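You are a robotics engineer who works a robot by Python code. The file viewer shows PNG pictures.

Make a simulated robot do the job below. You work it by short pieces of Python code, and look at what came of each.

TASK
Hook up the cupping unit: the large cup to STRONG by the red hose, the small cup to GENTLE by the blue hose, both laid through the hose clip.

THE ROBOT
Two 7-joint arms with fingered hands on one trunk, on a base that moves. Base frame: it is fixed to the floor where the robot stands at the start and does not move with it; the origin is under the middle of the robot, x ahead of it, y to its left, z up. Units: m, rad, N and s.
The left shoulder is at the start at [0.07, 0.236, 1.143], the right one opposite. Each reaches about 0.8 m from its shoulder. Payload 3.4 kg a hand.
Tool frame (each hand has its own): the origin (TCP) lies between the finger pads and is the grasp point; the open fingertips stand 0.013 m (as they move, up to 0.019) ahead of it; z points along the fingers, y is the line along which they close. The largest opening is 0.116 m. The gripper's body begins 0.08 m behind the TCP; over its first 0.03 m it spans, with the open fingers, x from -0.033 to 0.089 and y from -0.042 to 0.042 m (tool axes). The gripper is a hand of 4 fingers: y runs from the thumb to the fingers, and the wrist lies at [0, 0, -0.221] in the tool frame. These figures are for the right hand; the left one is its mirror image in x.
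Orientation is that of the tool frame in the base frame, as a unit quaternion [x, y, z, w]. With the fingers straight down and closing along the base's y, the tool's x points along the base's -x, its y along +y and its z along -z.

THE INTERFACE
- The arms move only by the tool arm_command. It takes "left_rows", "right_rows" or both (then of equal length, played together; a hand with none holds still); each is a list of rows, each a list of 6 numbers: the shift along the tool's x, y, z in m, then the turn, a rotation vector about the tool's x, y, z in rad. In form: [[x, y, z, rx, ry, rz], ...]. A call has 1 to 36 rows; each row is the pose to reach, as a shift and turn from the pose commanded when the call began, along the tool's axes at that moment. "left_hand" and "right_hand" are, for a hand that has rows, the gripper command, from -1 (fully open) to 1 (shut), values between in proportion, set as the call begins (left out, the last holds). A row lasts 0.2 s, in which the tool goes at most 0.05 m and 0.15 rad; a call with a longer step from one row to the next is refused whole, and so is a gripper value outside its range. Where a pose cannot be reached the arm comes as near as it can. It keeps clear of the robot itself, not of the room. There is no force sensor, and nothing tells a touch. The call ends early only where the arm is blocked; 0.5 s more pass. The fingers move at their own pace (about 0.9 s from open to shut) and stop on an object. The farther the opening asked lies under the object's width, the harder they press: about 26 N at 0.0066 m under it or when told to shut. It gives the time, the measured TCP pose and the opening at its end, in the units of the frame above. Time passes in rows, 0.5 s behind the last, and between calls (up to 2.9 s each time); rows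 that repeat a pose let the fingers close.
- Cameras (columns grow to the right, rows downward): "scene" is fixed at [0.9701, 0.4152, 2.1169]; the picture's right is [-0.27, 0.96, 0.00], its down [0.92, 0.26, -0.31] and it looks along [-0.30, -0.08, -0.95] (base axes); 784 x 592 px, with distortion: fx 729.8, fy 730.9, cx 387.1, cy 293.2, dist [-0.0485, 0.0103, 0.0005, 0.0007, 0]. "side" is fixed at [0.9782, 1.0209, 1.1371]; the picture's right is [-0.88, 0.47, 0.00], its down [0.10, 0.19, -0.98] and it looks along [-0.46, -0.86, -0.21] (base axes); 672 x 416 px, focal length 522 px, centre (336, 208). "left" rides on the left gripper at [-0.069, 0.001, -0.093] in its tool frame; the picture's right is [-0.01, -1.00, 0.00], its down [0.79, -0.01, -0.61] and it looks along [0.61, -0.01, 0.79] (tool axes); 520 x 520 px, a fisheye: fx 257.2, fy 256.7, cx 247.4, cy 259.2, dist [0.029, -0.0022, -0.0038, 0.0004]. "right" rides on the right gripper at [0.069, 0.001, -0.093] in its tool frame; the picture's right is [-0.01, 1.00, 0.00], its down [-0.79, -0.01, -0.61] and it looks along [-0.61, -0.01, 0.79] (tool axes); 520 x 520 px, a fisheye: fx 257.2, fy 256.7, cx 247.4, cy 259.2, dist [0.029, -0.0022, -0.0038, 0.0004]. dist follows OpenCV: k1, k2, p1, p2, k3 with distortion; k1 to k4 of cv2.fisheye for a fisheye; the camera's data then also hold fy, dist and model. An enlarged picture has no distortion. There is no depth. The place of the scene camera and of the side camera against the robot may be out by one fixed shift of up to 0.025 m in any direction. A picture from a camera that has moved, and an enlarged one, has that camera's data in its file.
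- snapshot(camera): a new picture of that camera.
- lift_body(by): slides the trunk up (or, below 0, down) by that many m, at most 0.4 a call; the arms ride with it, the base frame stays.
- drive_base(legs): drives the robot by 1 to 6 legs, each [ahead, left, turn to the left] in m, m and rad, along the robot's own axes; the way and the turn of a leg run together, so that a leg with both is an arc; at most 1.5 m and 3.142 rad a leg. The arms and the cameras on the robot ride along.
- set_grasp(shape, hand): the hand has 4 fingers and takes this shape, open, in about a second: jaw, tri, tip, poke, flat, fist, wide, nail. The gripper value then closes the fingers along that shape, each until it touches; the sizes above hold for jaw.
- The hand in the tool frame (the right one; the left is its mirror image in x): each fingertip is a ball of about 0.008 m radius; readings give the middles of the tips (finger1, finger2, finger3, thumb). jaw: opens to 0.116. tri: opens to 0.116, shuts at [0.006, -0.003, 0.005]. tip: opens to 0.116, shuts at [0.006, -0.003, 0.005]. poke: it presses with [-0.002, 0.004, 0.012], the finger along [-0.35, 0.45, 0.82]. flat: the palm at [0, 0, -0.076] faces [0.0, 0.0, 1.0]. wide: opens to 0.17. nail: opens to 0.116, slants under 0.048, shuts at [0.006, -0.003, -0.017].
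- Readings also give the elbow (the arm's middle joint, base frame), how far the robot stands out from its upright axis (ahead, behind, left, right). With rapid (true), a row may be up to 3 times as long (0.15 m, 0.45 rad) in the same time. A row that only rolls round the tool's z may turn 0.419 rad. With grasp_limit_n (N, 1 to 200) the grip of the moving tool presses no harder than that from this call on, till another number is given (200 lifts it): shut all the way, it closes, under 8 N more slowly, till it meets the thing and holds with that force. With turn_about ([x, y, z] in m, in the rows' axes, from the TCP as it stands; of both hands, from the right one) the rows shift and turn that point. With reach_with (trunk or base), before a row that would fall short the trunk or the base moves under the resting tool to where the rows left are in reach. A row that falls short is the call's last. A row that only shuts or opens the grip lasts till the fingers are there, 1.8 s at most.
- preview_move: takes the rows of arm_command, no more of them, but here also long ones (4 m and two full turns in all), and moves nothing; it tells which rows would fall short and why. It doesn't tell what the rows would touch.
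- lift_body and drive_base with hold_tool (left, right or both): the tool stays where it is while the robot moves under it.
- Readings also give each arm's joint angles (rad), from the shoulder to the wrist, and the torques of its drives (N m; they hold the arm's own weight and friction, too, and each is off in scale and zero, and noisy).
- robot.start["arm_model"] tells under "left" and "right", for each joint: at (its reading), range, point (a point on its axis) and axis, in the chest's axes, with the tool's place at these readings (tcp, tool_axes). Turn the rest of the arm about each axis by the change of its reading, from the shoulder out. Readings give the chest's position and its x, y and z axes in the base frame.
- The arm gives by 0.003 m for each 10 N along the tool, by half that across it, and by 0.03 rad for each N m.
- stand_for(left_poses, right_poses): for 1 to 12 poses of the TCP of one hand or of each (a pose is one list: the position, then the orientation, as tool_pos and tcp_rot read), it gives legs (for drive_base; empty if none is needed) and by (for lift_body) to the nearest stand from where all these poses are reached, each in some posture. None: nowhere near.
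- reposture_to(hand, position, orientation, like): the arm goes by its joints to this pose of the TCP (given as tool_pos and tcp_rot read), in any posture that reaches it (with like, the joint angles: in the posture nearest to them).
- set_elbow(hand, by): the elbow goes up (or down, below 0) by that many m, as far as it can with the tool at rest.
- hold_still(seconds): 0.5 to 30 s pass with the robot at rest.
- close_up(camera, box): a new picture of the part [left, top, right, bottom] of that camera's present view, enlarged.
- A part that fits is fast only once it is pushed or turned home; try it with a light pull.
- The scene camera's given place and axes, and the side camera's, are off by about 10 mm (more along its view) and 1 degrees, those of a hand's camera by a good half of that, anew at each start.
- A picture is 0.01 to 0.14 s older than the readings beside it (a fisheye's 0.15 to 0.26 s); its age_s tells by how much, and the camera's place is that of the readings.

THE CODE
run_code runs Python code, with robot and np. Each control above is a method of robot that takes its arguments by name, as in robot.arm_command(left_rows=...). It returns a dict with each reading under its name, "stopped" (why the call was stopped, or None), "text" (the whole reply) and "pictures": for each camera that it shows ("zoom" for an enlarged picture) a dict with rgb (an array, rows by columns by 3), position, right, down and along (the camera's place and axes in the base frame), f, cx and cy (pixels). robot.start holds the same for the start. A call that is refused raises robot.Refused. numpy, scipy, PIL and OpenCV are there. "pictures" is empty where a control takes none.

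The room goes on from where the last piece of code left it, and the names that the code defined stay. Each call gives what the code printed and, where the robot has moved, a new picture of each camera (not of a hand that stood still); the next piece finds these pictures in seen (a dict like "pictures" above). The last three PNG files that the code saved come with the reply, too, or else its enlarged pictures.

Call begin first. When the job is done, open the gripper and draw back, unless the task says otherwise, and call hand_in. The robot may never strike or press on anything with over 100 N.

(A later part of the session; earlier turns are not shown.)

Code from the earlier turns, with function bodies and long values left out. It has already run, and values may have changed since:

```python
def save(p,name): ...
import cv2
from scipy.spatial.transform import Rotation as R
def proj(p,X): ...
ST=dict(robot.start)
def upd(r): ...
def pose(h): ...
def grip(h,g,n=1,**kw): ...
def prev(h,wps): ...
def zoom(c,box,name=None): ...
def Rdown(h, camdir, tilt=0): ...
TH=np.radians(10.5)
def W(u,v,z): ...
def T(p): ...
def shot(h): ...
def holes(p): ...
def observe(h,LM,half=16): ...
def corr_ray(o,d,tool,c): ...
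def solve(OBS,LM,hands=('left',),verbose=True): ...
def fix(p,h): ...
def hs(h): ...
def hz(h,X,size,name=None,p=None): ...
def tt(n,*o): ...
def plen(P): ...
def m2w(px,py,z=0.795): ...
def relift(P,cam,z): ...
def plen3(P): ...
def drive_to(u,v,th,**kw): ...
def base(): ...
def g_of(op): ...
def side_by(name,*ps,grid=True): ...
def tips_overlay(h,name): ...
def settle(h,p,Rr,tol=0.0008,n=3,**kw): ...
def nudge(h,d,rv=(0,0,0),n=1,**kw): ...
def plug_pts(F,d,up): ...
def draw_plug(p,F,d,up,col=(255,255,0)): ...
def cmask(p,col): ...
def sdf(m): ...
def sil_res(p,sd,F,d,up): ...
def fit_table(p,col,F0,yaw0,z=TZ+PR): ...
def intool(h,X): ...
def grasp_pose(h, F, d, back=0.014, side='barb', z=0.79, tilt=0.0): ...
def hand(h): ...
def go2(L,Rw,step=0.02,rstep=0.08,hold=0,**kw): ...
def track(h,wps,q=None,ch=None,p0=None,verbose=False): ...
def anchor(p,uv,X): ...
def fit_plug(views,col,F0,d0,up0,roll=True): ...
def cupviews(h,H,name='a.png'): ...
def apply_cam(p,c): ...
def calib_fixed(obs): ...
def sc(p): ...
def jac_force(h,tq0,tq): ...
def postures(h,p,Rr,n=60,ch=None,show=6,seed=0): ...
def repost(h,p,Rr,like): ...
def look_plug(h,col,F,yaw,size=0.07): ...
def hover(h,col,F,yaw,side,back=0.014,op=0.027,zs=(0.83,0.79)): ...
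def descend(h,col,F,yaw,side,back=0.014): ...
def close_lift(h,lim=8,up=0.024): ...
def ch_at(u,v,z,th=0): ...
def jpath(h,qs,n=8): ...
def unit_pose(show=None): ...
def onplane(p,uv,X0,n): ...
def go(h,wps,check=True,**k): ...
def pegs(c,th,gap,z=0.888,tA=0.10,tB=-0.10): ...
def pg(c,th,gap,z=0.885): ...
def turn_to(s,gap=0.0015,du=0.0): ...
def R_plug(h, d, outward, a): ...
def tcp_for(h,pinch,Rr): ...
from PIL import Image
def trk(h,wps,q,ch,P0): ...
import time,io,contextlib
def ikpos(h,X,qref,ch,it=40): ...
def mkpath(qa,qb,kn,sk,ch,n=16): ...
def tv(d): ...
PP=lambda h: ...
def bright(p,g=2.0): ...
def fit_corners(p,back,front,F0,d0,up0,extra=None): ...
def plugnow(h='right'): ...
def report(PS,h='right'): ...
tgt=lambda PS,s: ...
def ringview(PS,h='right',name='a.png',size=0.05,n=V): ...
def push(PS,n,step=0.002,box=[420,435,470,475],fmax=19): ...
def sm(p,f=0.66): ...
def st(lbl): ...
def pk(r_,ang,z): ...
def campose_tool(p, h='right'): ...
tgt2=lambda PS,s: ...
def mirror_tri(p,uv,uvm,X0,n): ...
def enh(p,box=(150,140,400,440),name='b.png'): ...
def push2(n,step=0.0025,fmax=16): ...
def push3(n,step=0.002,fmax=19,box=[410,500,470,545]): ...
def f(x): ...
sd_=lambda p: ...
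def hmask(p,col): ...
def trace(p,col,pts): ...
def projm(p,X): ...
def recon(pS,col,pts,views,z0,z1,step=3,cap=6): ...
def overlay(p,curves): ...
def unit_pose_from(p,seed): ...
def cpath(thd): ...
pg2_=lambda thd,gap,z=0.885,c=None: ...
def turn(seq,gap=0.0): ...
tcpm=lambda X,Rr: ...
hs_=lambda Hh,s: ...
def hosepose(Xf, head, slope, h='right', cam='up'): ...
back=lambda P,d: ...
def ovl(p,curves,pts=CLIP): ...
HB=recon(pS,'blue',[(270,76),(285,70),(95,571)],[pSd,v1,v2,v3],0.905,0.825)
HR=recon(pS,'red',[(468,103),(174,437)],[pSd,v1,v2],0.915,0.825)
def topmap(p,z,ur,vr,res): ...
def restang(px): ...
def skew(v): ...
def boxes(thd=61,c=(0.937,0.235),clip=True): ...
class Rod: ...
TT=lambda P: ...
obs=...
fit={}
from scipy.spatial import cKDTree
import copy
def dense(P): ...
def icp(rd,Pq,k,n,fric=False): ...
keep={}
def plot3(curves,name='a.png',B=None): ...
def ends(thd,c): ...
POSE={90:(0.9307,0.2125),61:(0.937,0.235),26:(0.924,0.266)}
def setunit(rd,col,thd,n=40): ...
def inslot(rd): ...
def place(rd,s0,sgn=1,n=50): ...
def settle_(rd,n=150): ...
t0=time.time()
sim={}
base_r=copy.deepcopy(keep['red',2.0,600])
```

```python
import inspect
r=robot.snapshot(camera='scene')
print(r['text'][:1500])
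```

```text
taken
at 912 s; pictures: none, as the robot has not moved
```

```python
pS=sc(zoom('scene',[400,290,720,560],'a.png')); pSd=sd_(zoom('side',[40,220,560,416],'b.png'))
p=zoom('scene',[0,0,784,592],'c.png')
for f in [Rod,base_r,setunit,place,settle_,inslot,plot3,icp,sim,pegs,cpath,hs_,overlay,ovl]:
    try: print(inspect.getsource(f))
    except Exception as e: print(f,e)
```

```text
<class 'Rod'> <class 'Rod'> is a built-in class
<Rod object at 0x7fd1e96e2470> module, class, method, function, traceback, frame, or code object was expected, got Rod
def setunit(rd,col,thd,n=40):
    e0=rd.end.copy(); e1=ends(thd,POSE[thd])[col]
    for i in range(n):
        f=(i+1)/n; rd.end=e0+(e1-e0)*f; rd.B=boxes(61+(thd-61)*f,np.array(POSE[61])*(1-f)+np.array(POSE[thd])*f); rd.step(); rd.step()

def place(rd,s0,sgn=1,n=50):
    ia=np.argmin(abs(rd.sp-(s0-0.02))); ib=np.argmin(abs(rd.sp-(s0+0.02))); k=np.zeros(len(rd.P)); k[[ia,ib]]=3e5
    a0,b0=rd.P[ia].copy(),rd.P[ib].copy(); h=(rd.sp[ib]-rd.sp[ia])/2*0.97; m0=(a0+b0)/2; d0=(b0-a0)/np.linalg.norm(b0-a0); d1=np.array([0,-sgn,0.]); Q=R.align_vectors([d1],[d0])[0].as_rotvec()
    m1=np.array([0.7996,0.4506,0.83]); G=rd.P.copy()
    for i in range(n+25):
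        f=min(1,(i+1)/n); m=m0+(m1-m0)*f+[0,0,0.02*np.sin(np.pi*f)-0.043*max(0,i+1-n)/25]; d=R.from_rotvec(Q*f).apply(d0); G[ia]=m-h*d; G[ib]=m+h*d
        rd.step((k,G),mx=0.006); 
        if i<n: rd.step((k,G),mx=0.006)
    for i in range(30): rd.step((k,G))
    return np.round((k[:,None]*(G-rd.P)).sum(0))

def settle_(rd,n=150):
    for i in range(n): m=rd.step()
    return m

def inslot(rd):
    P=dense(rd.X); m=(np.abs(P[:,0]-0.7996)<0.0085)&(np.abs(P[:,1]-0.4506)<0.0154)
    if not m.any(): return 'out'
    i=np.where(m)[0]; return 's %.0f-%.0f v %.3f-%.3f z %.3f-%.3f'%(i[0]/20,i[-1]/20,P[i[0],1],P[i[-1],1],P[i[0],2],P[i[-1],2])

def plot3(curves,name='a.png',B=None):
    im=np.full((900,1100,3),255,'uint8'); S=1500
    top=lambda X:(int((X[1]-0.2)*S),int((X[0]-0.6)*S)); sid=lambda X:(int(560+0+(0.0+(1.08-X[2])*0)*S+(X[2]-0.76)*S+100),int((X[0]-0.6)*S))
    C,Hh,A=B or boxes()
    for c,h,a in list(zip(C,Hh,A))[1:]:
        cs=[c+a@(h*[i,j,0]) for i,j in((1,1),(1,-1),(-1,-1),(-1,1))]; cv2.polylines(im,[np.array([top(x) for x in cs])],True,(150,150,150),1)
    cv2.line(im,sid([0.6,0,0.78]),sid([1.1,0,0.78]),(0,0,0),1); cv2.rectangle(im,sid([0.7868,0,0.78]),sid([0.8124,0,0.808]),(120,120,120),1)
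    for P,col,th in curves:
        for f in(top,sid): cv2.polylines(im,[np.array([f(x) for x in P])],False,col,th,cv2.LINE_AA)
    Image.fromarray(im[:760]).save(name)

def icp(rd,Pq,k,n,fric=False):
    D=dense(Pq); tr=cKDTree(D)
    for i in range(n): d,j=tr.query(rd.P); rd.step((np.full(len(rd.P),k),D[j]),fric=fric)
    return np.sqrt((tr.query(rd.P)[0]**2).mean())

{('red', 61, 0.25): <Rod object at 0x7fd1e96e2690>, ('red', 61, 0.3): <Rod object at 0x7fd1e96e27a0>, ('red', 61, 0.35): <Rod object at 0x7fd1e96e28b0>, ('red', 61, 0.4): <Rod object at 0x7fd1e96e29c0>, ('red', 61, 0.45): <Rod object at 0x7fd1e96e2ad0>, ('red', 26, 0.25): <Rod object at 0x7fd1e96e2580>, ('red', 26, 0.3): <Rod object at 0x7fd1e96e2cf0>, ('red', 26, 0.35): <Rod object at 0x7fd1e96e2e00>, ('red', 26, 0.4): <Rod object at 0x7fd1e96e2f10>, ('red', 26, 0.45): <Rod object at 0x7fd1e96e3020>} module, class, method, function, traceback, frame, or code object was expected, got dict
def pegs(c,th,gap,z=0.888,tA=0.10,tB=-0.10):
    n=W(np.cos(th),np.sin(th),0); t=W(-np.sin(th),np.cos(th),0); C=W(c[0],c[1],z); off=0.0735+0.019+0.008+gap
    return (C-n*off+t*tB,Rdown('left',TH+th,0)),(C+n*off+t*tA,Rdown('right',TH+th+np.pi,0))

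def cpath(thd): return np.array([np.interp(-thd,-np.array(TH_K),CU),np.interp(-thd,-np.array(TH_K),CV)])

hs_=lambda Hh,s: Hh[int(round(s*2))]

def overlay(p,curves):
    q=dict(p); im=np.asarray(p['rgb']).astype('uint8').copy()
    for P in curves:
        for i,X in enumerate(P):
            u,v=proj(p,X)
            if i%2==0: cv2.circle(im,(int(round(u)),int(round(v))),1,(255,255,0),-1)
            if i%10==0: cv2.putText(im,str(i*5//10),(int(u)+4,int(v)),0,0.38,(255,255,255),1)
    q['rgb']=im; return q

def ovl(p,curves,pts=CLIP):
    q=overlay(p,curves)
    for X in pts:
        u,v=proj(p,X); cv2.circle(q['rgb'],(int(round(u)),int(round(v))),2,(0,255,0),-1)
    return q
at 912 s; pictures: a.png, b.png, c.png
```

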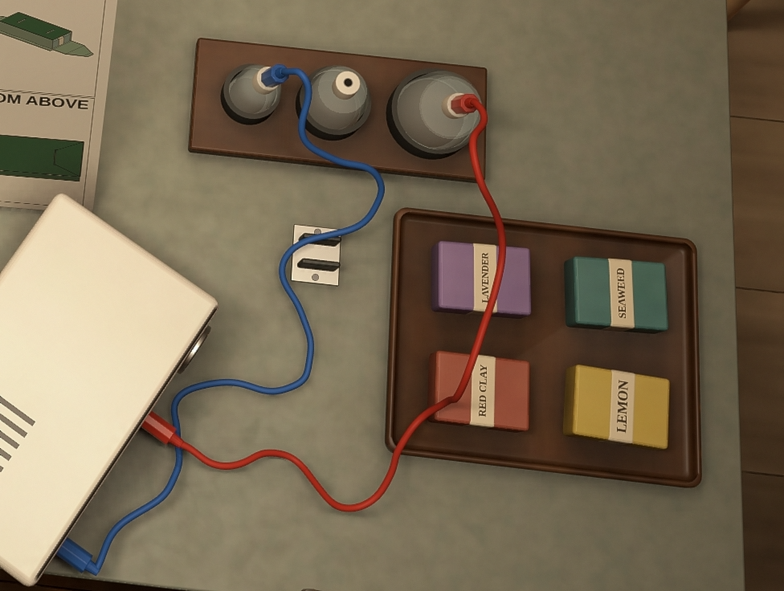

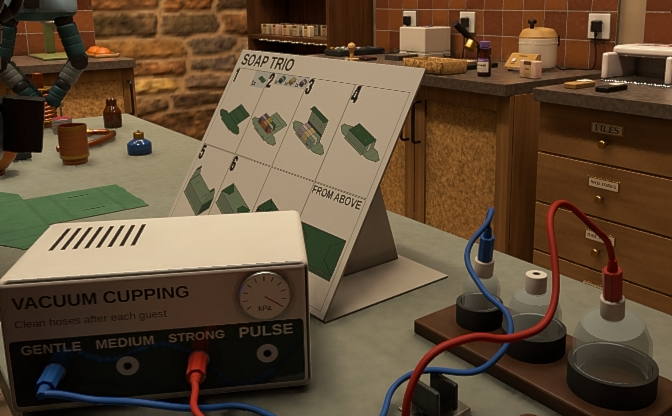

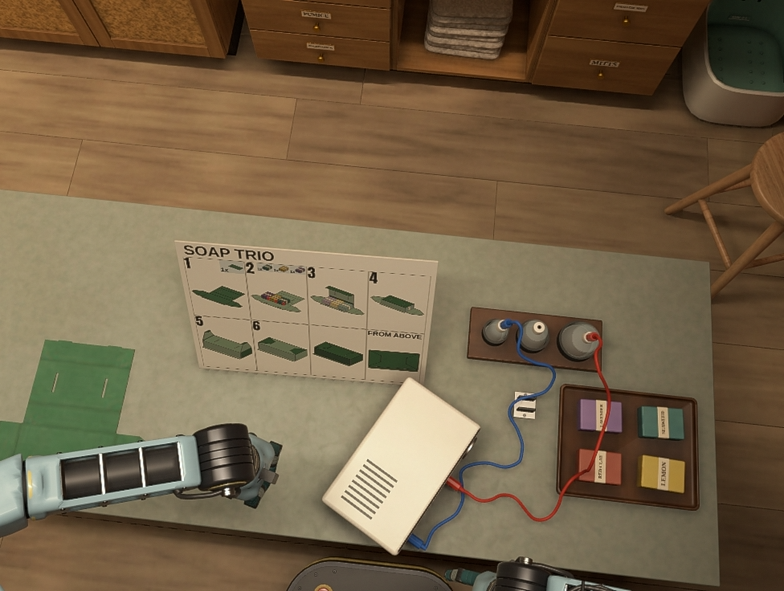

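```python
import copy,time
print(type(base_r), keep['blue',0.3,900])
t0=time.time()
simb={}
def getrod(x):
    return x if isinstance(x,Rod) else [y for y in x if isinstance(y,Rod)][0]
for thd in (61,26):
    b0=copy.deepcopy(getrod(keep['blue',0.3,900]))
    if thd!=61: setunit(b0,'blue',thd)
    for s0 in (0.25,0.29,0.33,0.37,0.41):
        rd=copy.deepcopy(b0); F=place(rd,s0,1); settle_(rd,120); simb[thd,s0,1]=rd
        print(thd,s0,F,inslot(rd),round(time.time()-t0))
        if time.time()-t0>100: break
```

```text
<class 'Rod'> <Rod object at 0x7fd1e96e1260>
61 0.25 [ 292.  239. -205.] s 23-26 v 0.466-0.435 z 0.801-0.792 2
61 0.29 [ 445.  771. -331.] s 26-29 v 0.466-0.435 z 0.803-0.786 3
61 0.33 [-762.  277.  238.] s 31-34 v 0.466-0.435 z 0.786-0.786 5
61 0.37 [-2196.  2291. -1685.] s 24-27 v 0.466-0.445 z 0.798-0.790 6
61 0.41 [-15198.   8398.  -5021.] s 23-26 v 0.466-0.436 z 0.800-0.791 8
26 0.25 [-178.  217. -168.] s 22-26 v 0.466-0.435 z 0.799-0.791 10
26 0.29 [-1227.   242.  -379.] s 26-29 v 0.466-0.440 z 0.807-0.786 12
26 0.33 [-4178.   608.  -438.] s 18-32 v 0.454-0.455 z 0.887-0.785 13
26 0.37 [-15730.   5416.  -5221.] s 26-30 v 0.435-0.455 z 0.799-0.779 15
26 0.41 [-29969.  12864.  -7628.] s 22-25 v 0.466-0.436 z 0.796-0.789 17
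at 912 s; pictures: none, as the robot has not moved
```

```python
for shp in ('tip','tri'):
    upd(robot.set_grasp(shape=shp,hand='right')); hand('right')
    for g in (0.5,0.8,1.0):
        grip('right',g,n=1,grasp_limit_n=6); hand('right')
    if shp=='tip': p=hs('right'); save(p,'a.png')
p=hs('right'); save(p,'b.png')
```

```text
right T [1.1303 0.3795 0.9527] open 0.1156 tips [[19.2, 66.0, 4.6], [-18.8, 65.9, 3.6], [-19.1, -66.8, 4.6], [18.9, -66.0, 4.6]] tq [6.85, 1.84, 3.67, 2.87, 0.21, 0.01, -0.09]
right T [1.1303 0.3795 0.9527] open 0.0279 tips [[18.7, 23.5, 5.1], [-19.6, 22.4, 4.9], [-19.5, -22.4, 4.5], [18.7, -20.9, 4.8]] tq [6.84, 1.77, 3.53, 2.94, 0.19, -0.02, -0.12]
right T [1.1303 0.3795 0.9527] open 0.0113 tips [[18.6, 12.9, 4.2], [-18.4, 13.5, 3.4], [-19.4, -12.7, 4.9], [19.2, -13.4, 5.3]] tq [6.92, 1.66, 3.63, 2.73, 0.19, -0.03, -0.09]
right T [1.1303 0.3795 0.9527] open 0.0003 tips [[18.9, 7.3, 4.0], [-19.2, 5.8, 4.9], [-19.6, -5.4, 4.6], [18.6, -4.3, 3.7]] tq [6.57, 1.55, 3.56, 2.68, 0.21, 0.0, -0.08]
right T [1.1303 0.3795 0.9527] open 0.1145 tips [[19.4, 60.2, 6.0], [-19.1, 61.6, 5.3], [-18.4, -61.3, 6.4], [19.3, -62.3, 6.1]] tq [6.96, 1.87, 3.6, 2.92, 0.2, -0.01, -0.08]
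right T [1.1303 0.3795 0.9527] open 0.0267 tips [[19.1, 19.5, 3.7], [-19.1, 19.6, 4.4], [-19.2, -19.1, 4.7], [19.3, -20.7, 3.4]] tq [6.96, 1.9, 3.59, 2.91, 0.21, 0.01, -0.08]
right T [1.1303 0.3795 0.9527] open 0.013 tips [[18.4, 11.2, 4.2], [-19.2, 13.0, 4.1], [-19.2, -12.6, 3.4], [18.1, -12.7, 3.9]] tq [6.92, 1.71, 3.32, 2.86, 0.2, -0.01, -0.1]
right T [1.1303 0.3795 0.9527] open 0.0 tips [[19.6, 7.3, 4.1], [-19.0, 6.1, 5.2], [-18.8, -6.4, 5.6], [18.7, -3.9, 5.4]] tq [6.95, 1.82, 3.7, 2.79, 0.18, -0.01, -0.08]
at 922 s; pictures: scene, right, side, a.png, b.png
```

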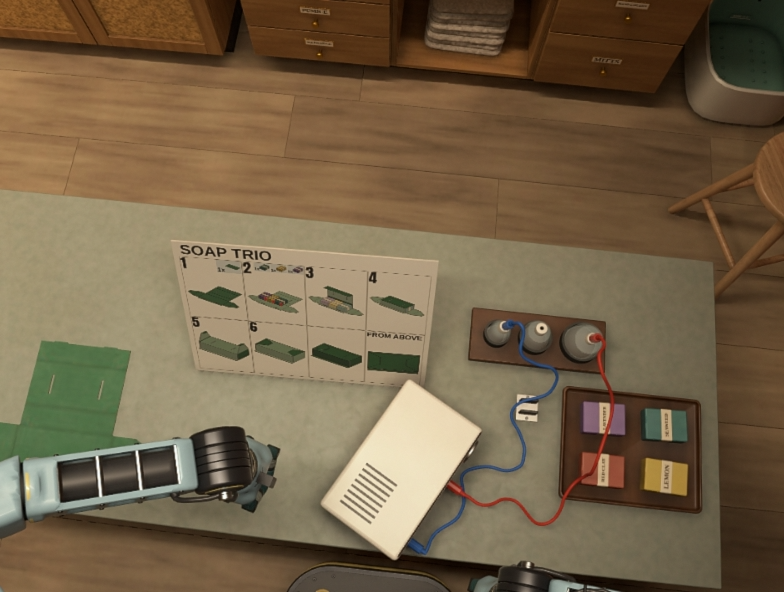

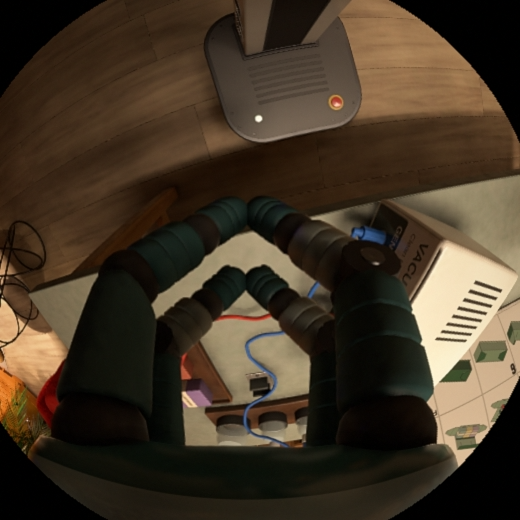

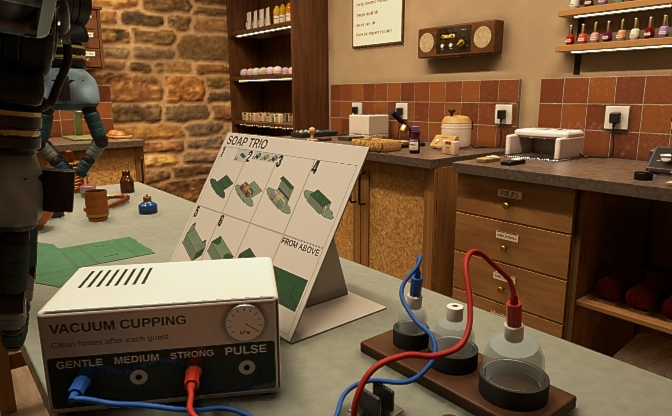

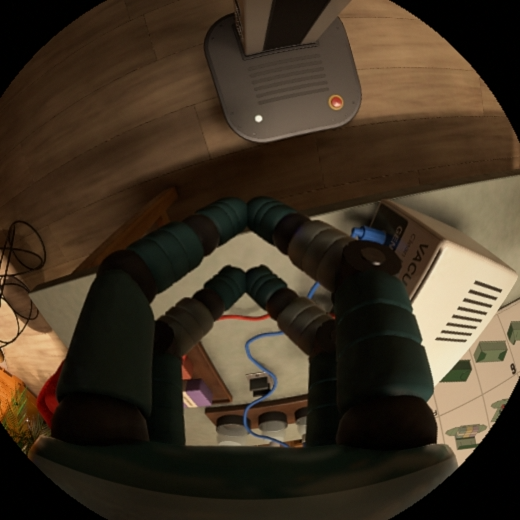

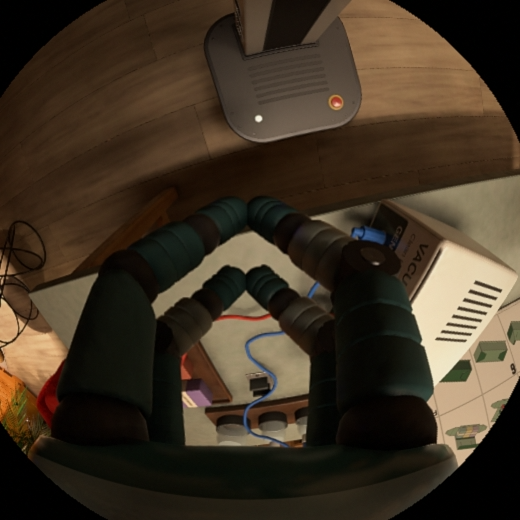

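```python
for s in range(14,38,1): print(s,T(hs_(HB,s)))
print('red'); 
for s in range(10,50,3): print(s,T(hs_(HR,s)))
def gpose(X,cd,tilt,h='right',pair=+1,zt=0.012):
    Rr=Rdown(h,TH+np.radians(cd),tilt); sx=1 if h=='right' else -1
    return np.array(X)-Rr.apply([sx*0.019*pair,0,zt]),Rr
base()
P1=gpose(W(0.86,0.47,0.96),130,0.1); P2=gpose(W(0.785,0.479,0.86),110,0.25); P3=gpose(W(0.797,0.477,0.79),100,0.25)
prev('right',[(W(1.05,0.42,0.99),pose('right')[1]),P1,P2,P3])
```

```text
14 [0.7367 0.4455 0.8742]
15 [0.7376 0.4545 0.8702]
16 [0.7376 0.4637 0.8663]
17 [0.7386 0.4729 0.8627]
18 [0.7424 0.4809 0.8582]
19 [0.7482 0.4859 0.8521]
20 [0.7542 0.4878 0.8445]
21 [0.7613 0.4865 0.8377]
22 [0.7652 0.4856 0.8286]
23 [0.7709 0.4823 0.8216]
24 [0.7775 0.4753 0.8193]
25 [0.7823 0.4666 0.8181]
26 [0.7859 0.4575 0.8163]
27 [0.7885 0.4482 0.8138]
28 [0.7912 0.4392 0.8103]
29 [0.7946 0.4314 0.8053]
30 [0.8002 0.4247 0.8004]
31 [0.8078 0.4201 0.796 ]
32 [0.8174 0.4184 0.7946]
33 [0.8252 0.4212 0.7893]
34 [0.833  0.4265 0.7864]
35 [0.8411 0.4312 0.7895]
36 [0.8497 0.4359 0.7904]
37 [0.8577 0.4404 0.7867]
red
10 [0.7523 0.5293 0.98  ]
13 [0.7675 0.5406 0.9609]
16 [0.7824 0.5558 0.94  ]
19 [0.803 0.566 0.921]
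22 [0.8307 0.5645 0.912 ]
25 [0.8556 0.5576 0.9118]
28 [0.8832 0.5478 0.9166]
31 [0.9059 0.5438 0.8998]
34 [0.9136 0.5445 0.8711]
37 [0.9149 0.5453 0.8411]
40 [0.9225 0.5373 0.8138]
43 [0.9449 0.5199 0.813 ]
46 [0.9668 0.5083 0.8294]
49 [0.9878 0.4951 0.8459]
base T [1.3465 0.2035] heading -3.1373 chest z 1.3428 out [0.421, 0.263, 0.514, 0.533]
every row is in reach
right fingertips at the last pose, as now bent (base frame): [[0.691, 0.612, 0.796], [0.679, 0.647, 0.805], [0.69, 0.651, 0.805], [0.701, 0.616, 0.796]]
at 922 s; pictures: scene, side
```

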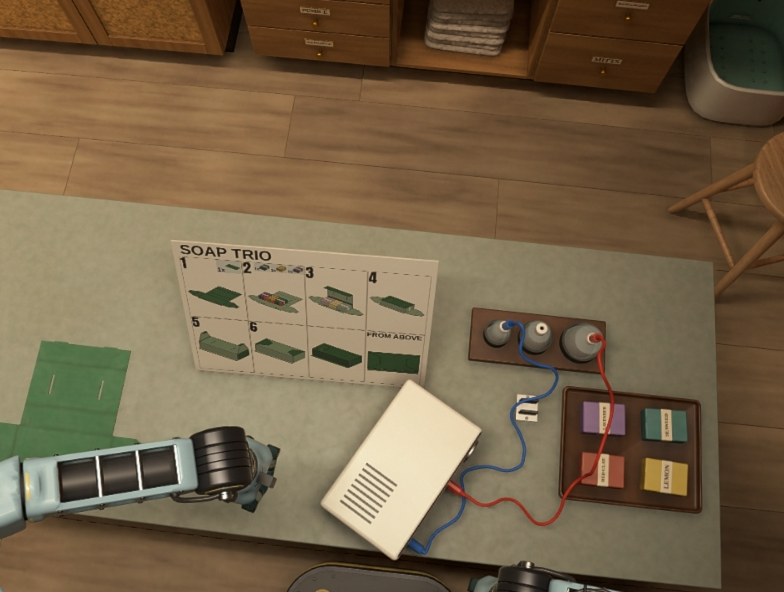

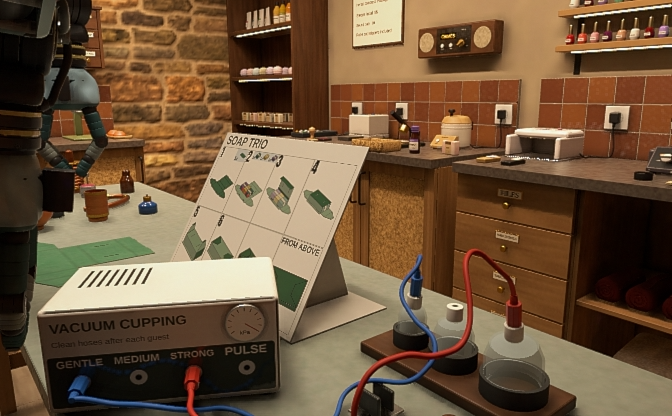

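```python
upd(robot.set_grasp(shape='jaw',hand='right')); grip('right',1.0,grasp_limit_n=6)
P2=gpose(W(0.80,0.472,0.885),105,0.25)
go('right',[(W(1.05,0.42,0.99),pose('right')[1]),P1]); go('right',[P2]); hand('right'); print(ST['right_joint angles'])
p=hz('right',W(0.79,0.465,0.81),0.16); save(ovl(bright(p) if False else p,[HB]),'a.png')
pSd=sd_(zoom('side',[300,220,560,416],'b.png'))
```

```text
right at T [0.8466 0.4854 0.9728] err [-2.   1.9 -1. ] rot err 0.009 open 0.0 q [1.293, 0.927, -1.669, 1.623, 1.279, -1.265, 0.07]
right at T [0.7978 0.4859 0.9007] err [ 1.8 -1.  -0.6] rot err 0.012 open 0.0 q [1.196, 0.597, -1.721, 1.178, 1.148, -1.227, 0.475]
right T [0.7978 0.4859 0.9007] open 0.0 tips [[19.2, 7.1, 5.2], [-18.9, 6.0, 3.7], [-18.3, -5.7, 3.7], [19.3, -4.1, 4.8]] tq [13.44, 1.59, 4.78, 0.05, -0.15, -0.02, -0.07]
[1.196, 0.597, -1.721, 1.178, 1.148, -1.227, 0.475]
at 932 s; pictures: scene, right, side, a.png, b.png
```

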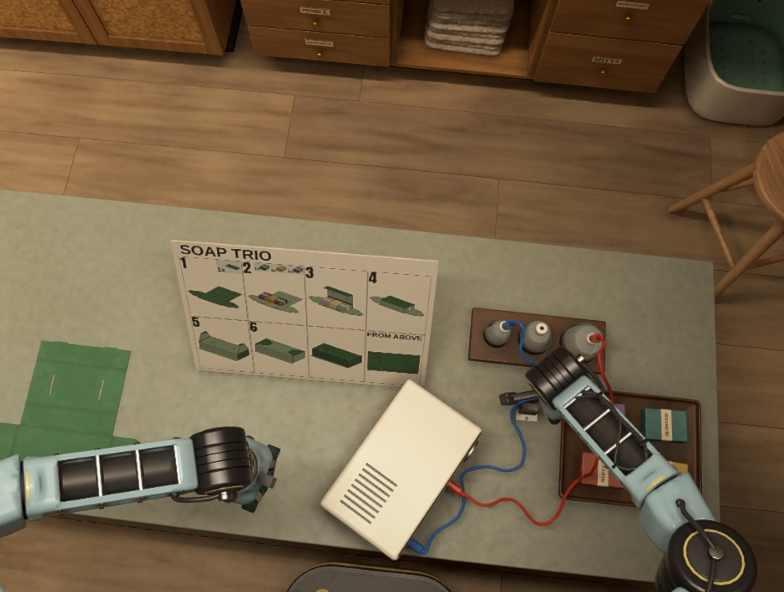

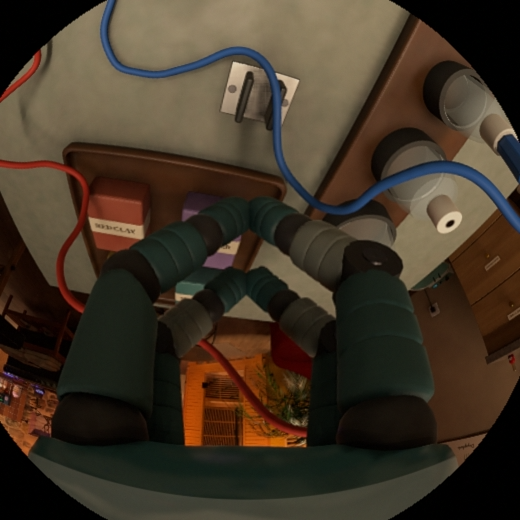

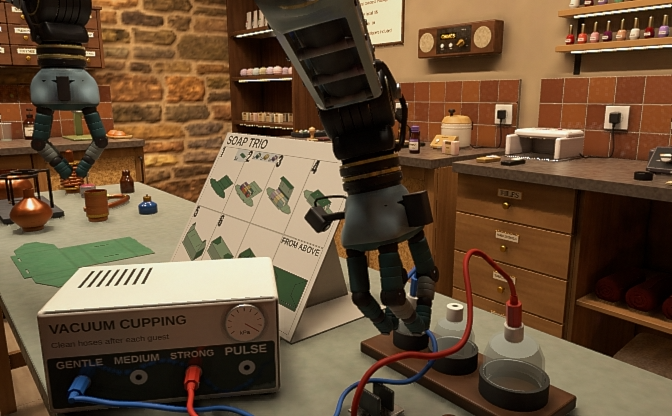

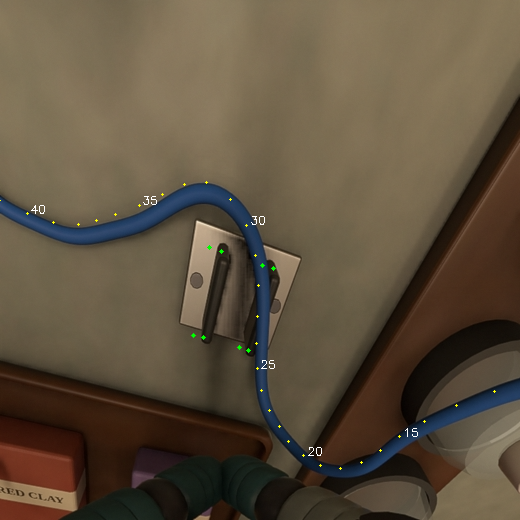

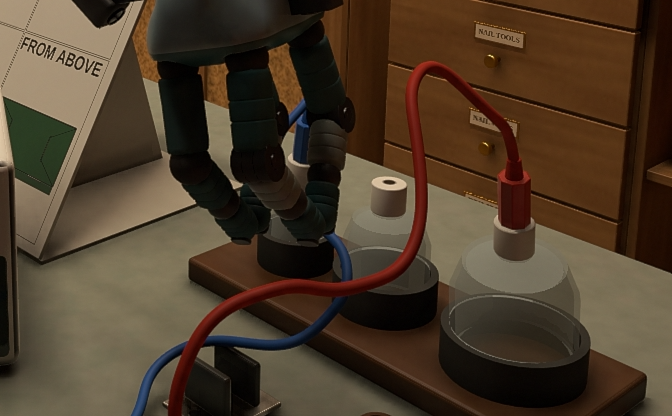

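```python
def gr(pair=1,zt=0.012,h='right'):
    p,Rr=pose(h); return p+Rr.apply([(1 if h=='right' else -1)*0.019*pair,0,zt])
def look(X=None,size=0.12,name='a.png',curves=(),h='right'):
    X=W(0.795,0.465,0.805) if X is None else X
    p=hz(h,X,size); q=ovl(p,list(curves)); u,v=proj(p,gr(h=h)); cv2.circle(q['rgb'],(int(u),int(v)),3,(255,0,255),-1); save(q,name); return p
go('right',[gpose(W(0.779,0.476,0.85),108,0.25)]); go('right',[gpose(W(0.778,0.476,0.832),108,0.25)]); print(T(gr()))
p=look(curves=[HB]); pSd=sd_(zoom('side',[300,280,520,416],'b.png'))
```

```text
right at T [0.7727 0.4907 0.8657] err [-1.6  0.  -0.6] rot err 0.005 open 0.0 q [1.126, 0.44, -1.695, 0.848, 1.187, -1.126, 0.274]
right at T [0.7738 0.4918 0.8494] err [0.6 1.1 1.1] rot err 0.009 open 0.0 q [1.093, 0.403, -1.696, 0.78, 1.173, -1.086, 0.267]
[0.7784 0.4772 0.8329]
at 933 s; pictures: scene, right, side, a.png, b.png
```

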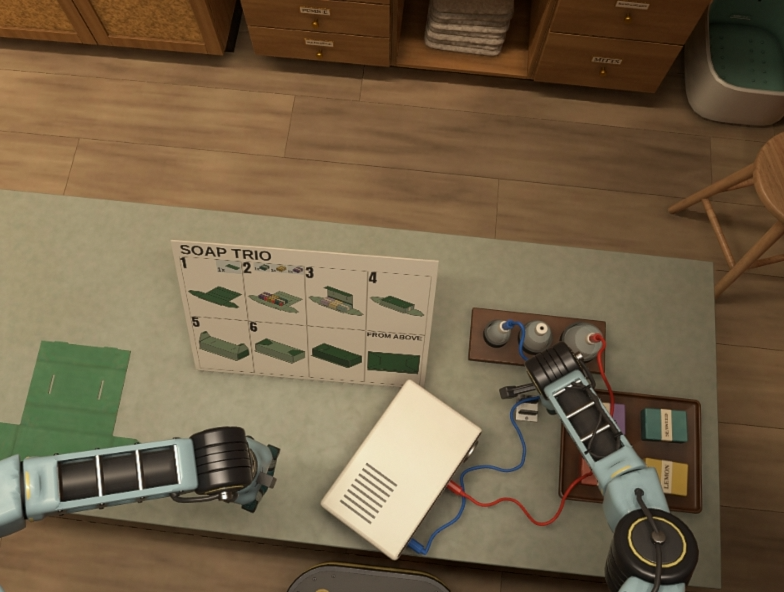

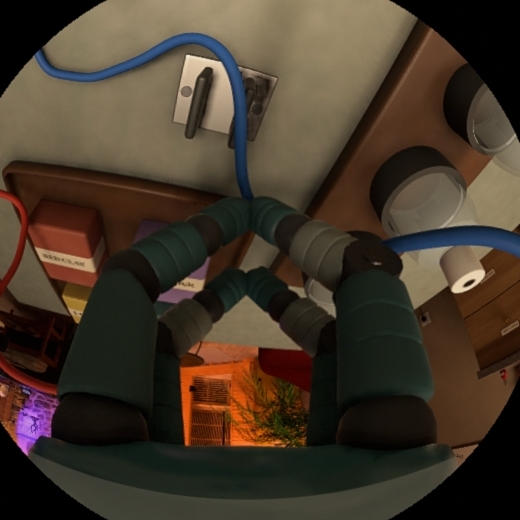

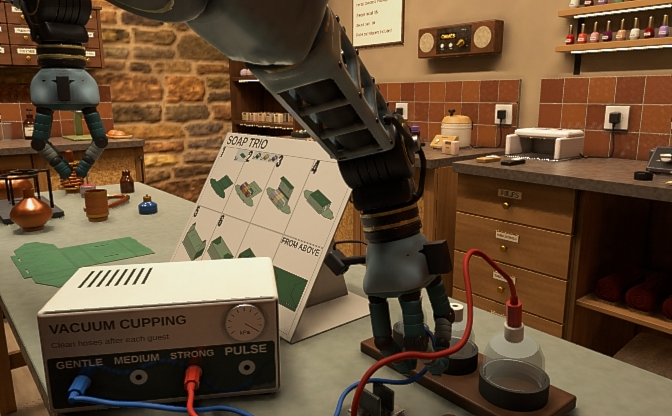

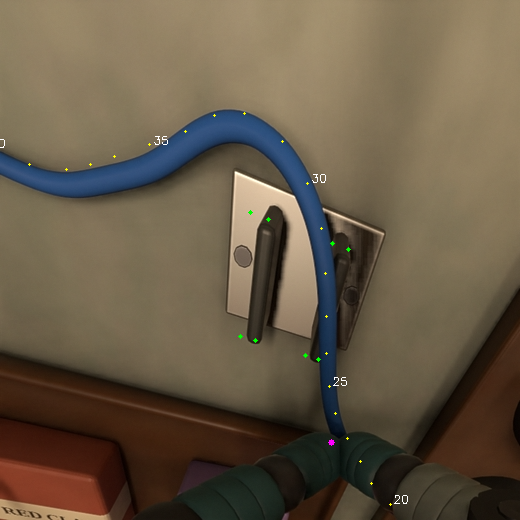

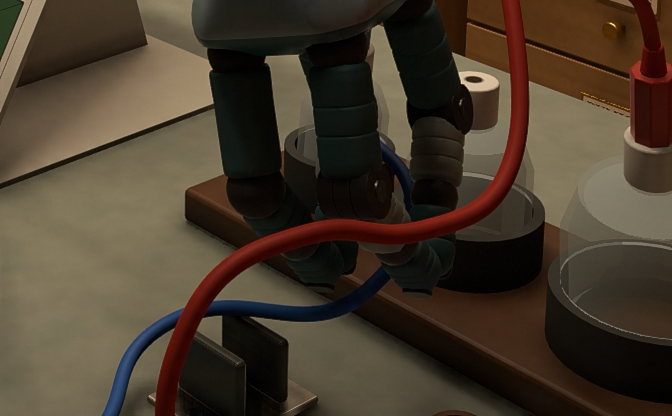

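```python
upd(robot.lift_body(by=-0.06,hold_tool='both')); base(); print(T(gr()))
go('right',[gpose(W(0.778,0.477,0.822),108,0.25)]); go('right',[gpose(W(0.779,0.477,0.812),108,0.25)]); print(T(gr())); p=look(name='a.png')
go('right',[gpose(W(0.789,0.478,0.810),105,0.25)]); print(T(gr())); p=look(name='b.png')
go('right',[gpose(W(0.798,0.479,0.807),102,0.25)]); print(T(gr())); p=look(name='c.png')
```

```text
base T [1.3465 0.2035] heading -3.1373 chest z 1.2859 out [0.623, 0.263, 0.521, 0.421]
[0.7781 0.4762 0.8328]
right at T [0.7733 0.4928 0.8391] err [0.  1.2 0.8] rot err 0.006 open 0.0 q [1.194, 0.52, -1.71, 0.997, 1.199, -1.187, 0.319]
right at T [0.7738 0.4919 0.8287] err [-0.4  0.2  0.4] rot err 0.008 open 0.0 q [1.173, 0.504, -1.71, 0.972, 1.187, -1.162, 0.316]
[0.7786 0.4772 0.8124]
right at T [0.7837 0.4919 0.8255] err [-1.3 -1.  -0.8] rot err 0.007 open 0.0 q [1.166, 0.527, -1.707, 1.014, 1.178, -1.18, 0.398]
[0.7876 0.4769 0.8092]
right at T [0.7983 0.4931 0.8227] err [ 3.5 -1.  -0.6] rot err 0.006 open 0.0 q [1.157, 0.559, -1.712, 1.075, 1.161, -1.196, 0.475]
[0.8016 0.4781 0.8063]
at 940 s; pictures: scene, right, side, a.png, b.png, c.png
```

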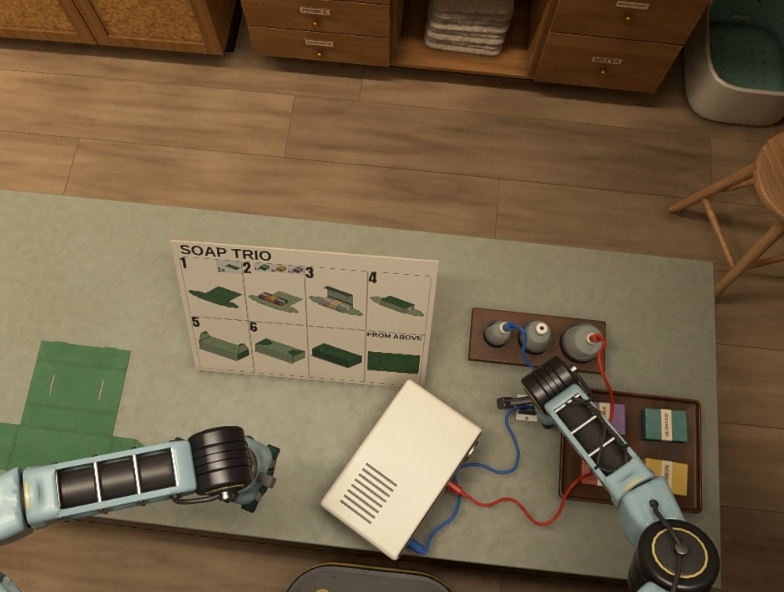

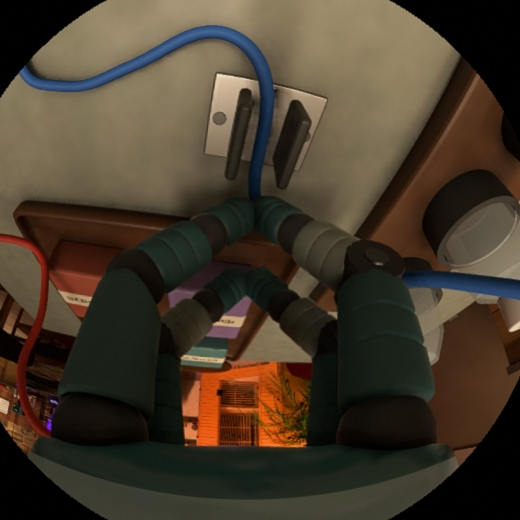

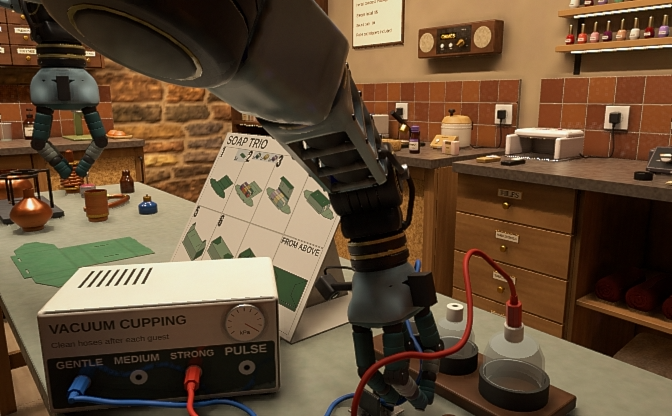

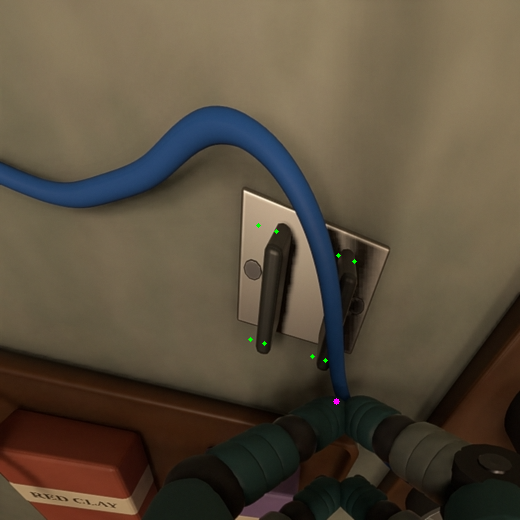

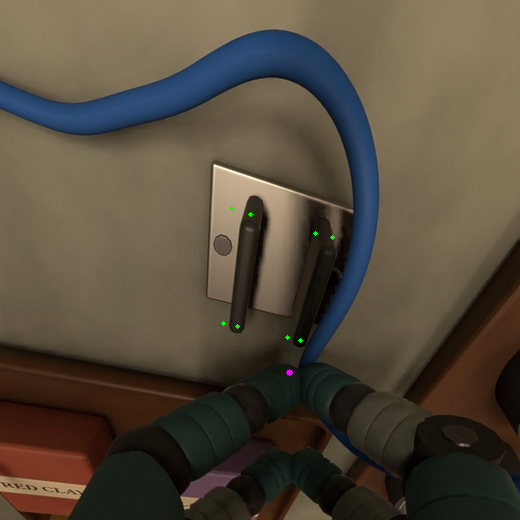

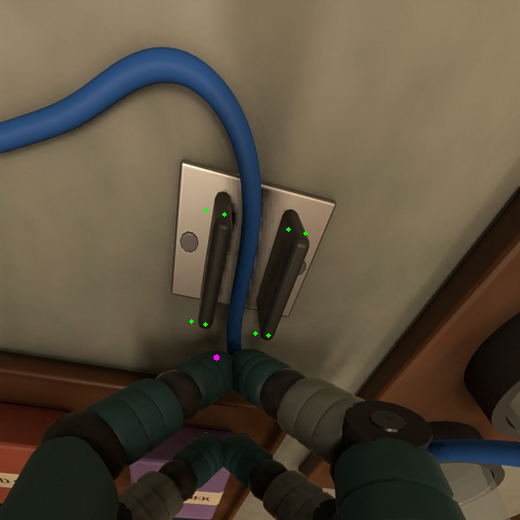

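```python
go('right',[gpose(W(0.800,0.479,0.798),100,0.25)]); print(T(gr()))
go('right',[gpose(W(0.800,0.479,0.791),100,0.25)]); print(T(gr())); hand('right'); p=look(name='a.png'); 
pS=sc(zoom('scene',[400,290,720,560],'b.png')); pSd=sd_(zoom('side',[300,280,520,416],'c.png'))
```

```text
right at T [0.7945 0.4956 0.8139] err [-2.8  1.4 -0.4] rot err 0.004 open 0.0 q [1.138, 0.532, -1.705, 1.019, 1.164, -1.182, 0.483]
[0.7972 0.4804 0.7976]
right at T [0.7981 0.4945 0.809 ] err [0.8 0.3 1.7] rot err 0.005 open 0.0 q [1.126, 0.531, -1.705, 1.019, 1.155, -1.171, 0.494]
[0.8007 0.4793 0.7927]
right T [0.7981 0.4945 0.809 ] open 0.0 tips [[19.3, 9.4, 4.6], [-18.9, 6.0, 3.7], [-18.3, -5.7, 3.7], [18.0, -1.7, 4.0]] tq [10.84, 0.42, 3.54, 1.15, 0.5, -0.17, -0.13]
at 944 s; pictures: scene, right, side, a.png, b.png, c.png
```

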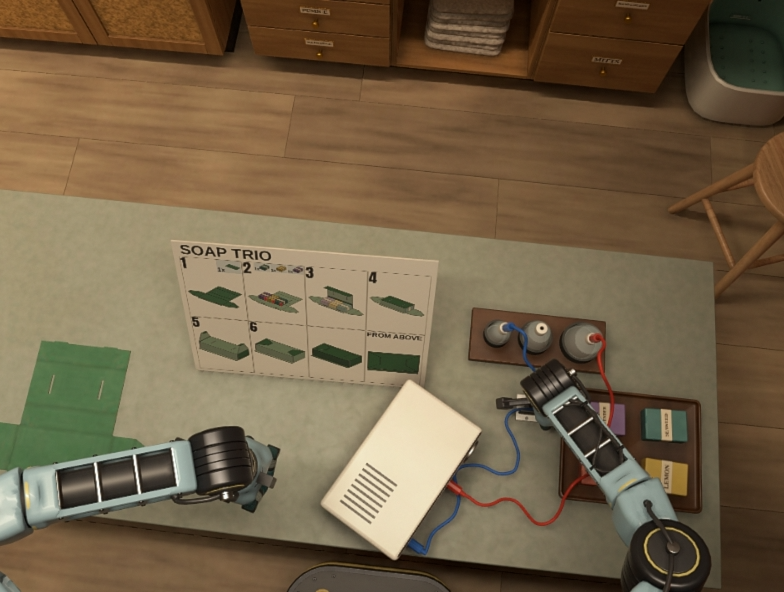

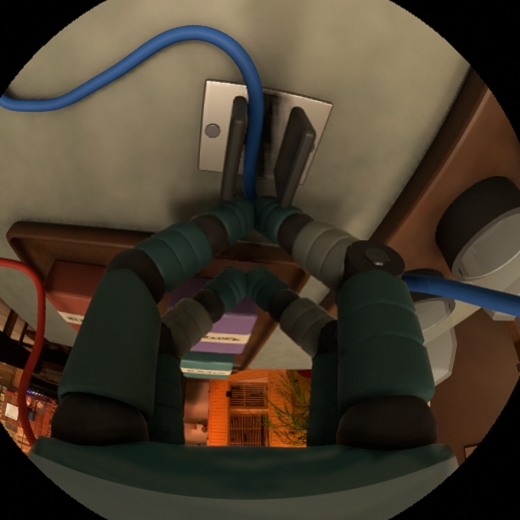

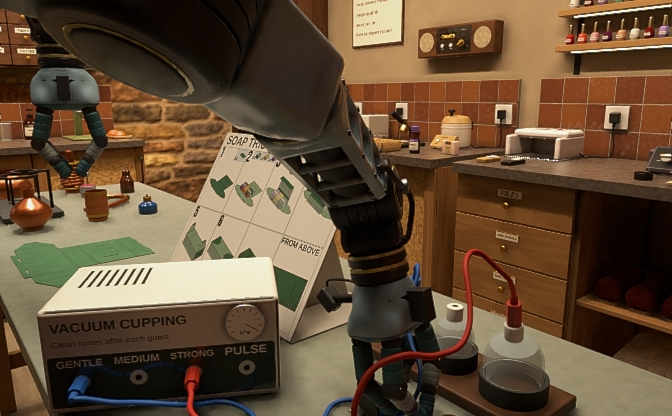

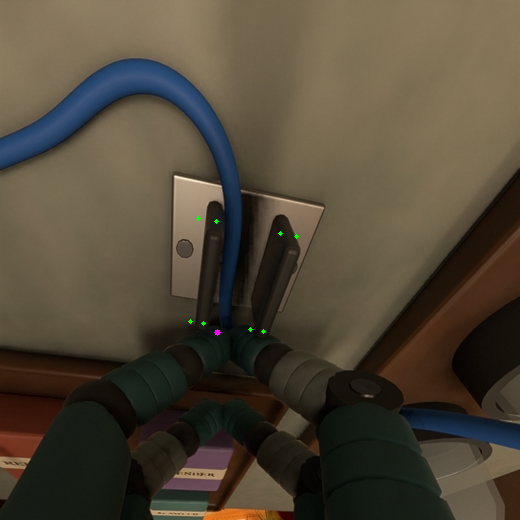

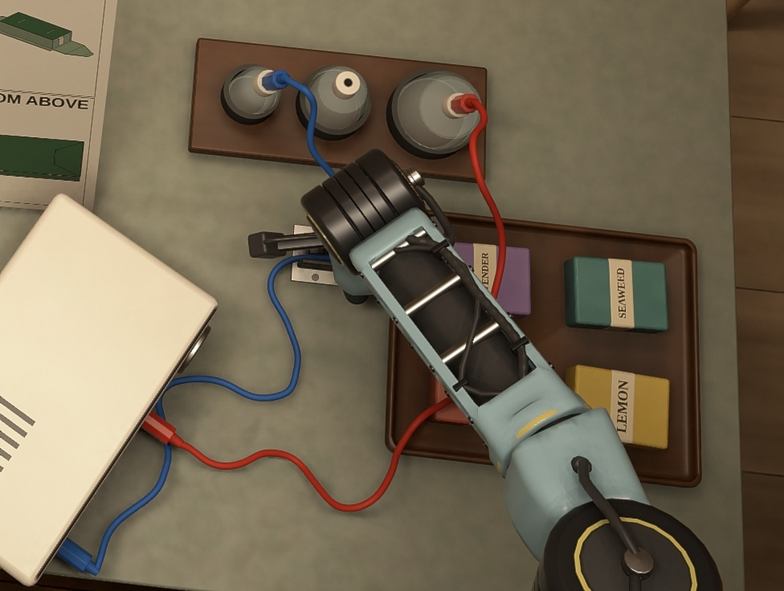

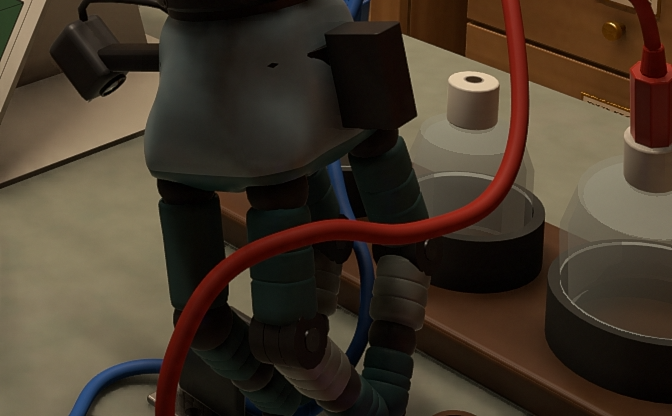

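```python
go('right',[gpose(W(0.797,0.482,0.790),98,0.25)]); print(T(gr())); hand('right'); p1=look(name='a.png')
go('right',[gpose(W(0.796,0.482,0.802),98,0.25)],step=0.004); print(T(gr())); p2=look(name='b.png')
go('right',[gpose(W(0.796,0.482,0.82),98,0.25)],step=0.004); print(T(gr())); p3=look(name='c.png')
```

```text
right at T [0.7958 0.495  0.8047] err [ 1.  -2.3 -1.6] rot err 0.009 open 0.0 q [1.119, 0.501, -1.693, 0.953, 1.176, -1.178, 0.487]
[0.7981 0.4797 0.7884]
right T [0.7958 0.495  0.8047] open 0.0 tips [[19.3, 9.4, 4.6], [-18.9, 6.0, 3.7], [-18.3, -5.7, 3.7], [18.0, -1.7, 4.0]] tq [12.83, 1.29, 3.86, -0.75, -0.12, -0.39, -0.06]
right at T [0.7944 0.4997 0.8203] err [0.5 2.4 2. ] rot err 0.004 open 0.0 q [1.14, 0.539, -1.686, 1.011, 1.169, -1.201, 0.499]
[0.7965 0.4844 0.804 ]
right at T [0.7941 0.4965 0.8367] err [ 0.2 -0.8  0.4] rot err 0.004 open 0.0 q [1.166, 0.567, -1.677, 1.077, 1.166, -1.241, 0.522]
[0.7962 0.4812 0.8204]
at 947 s; pictures: scene, right, side, a.png, b.png, c.png
```

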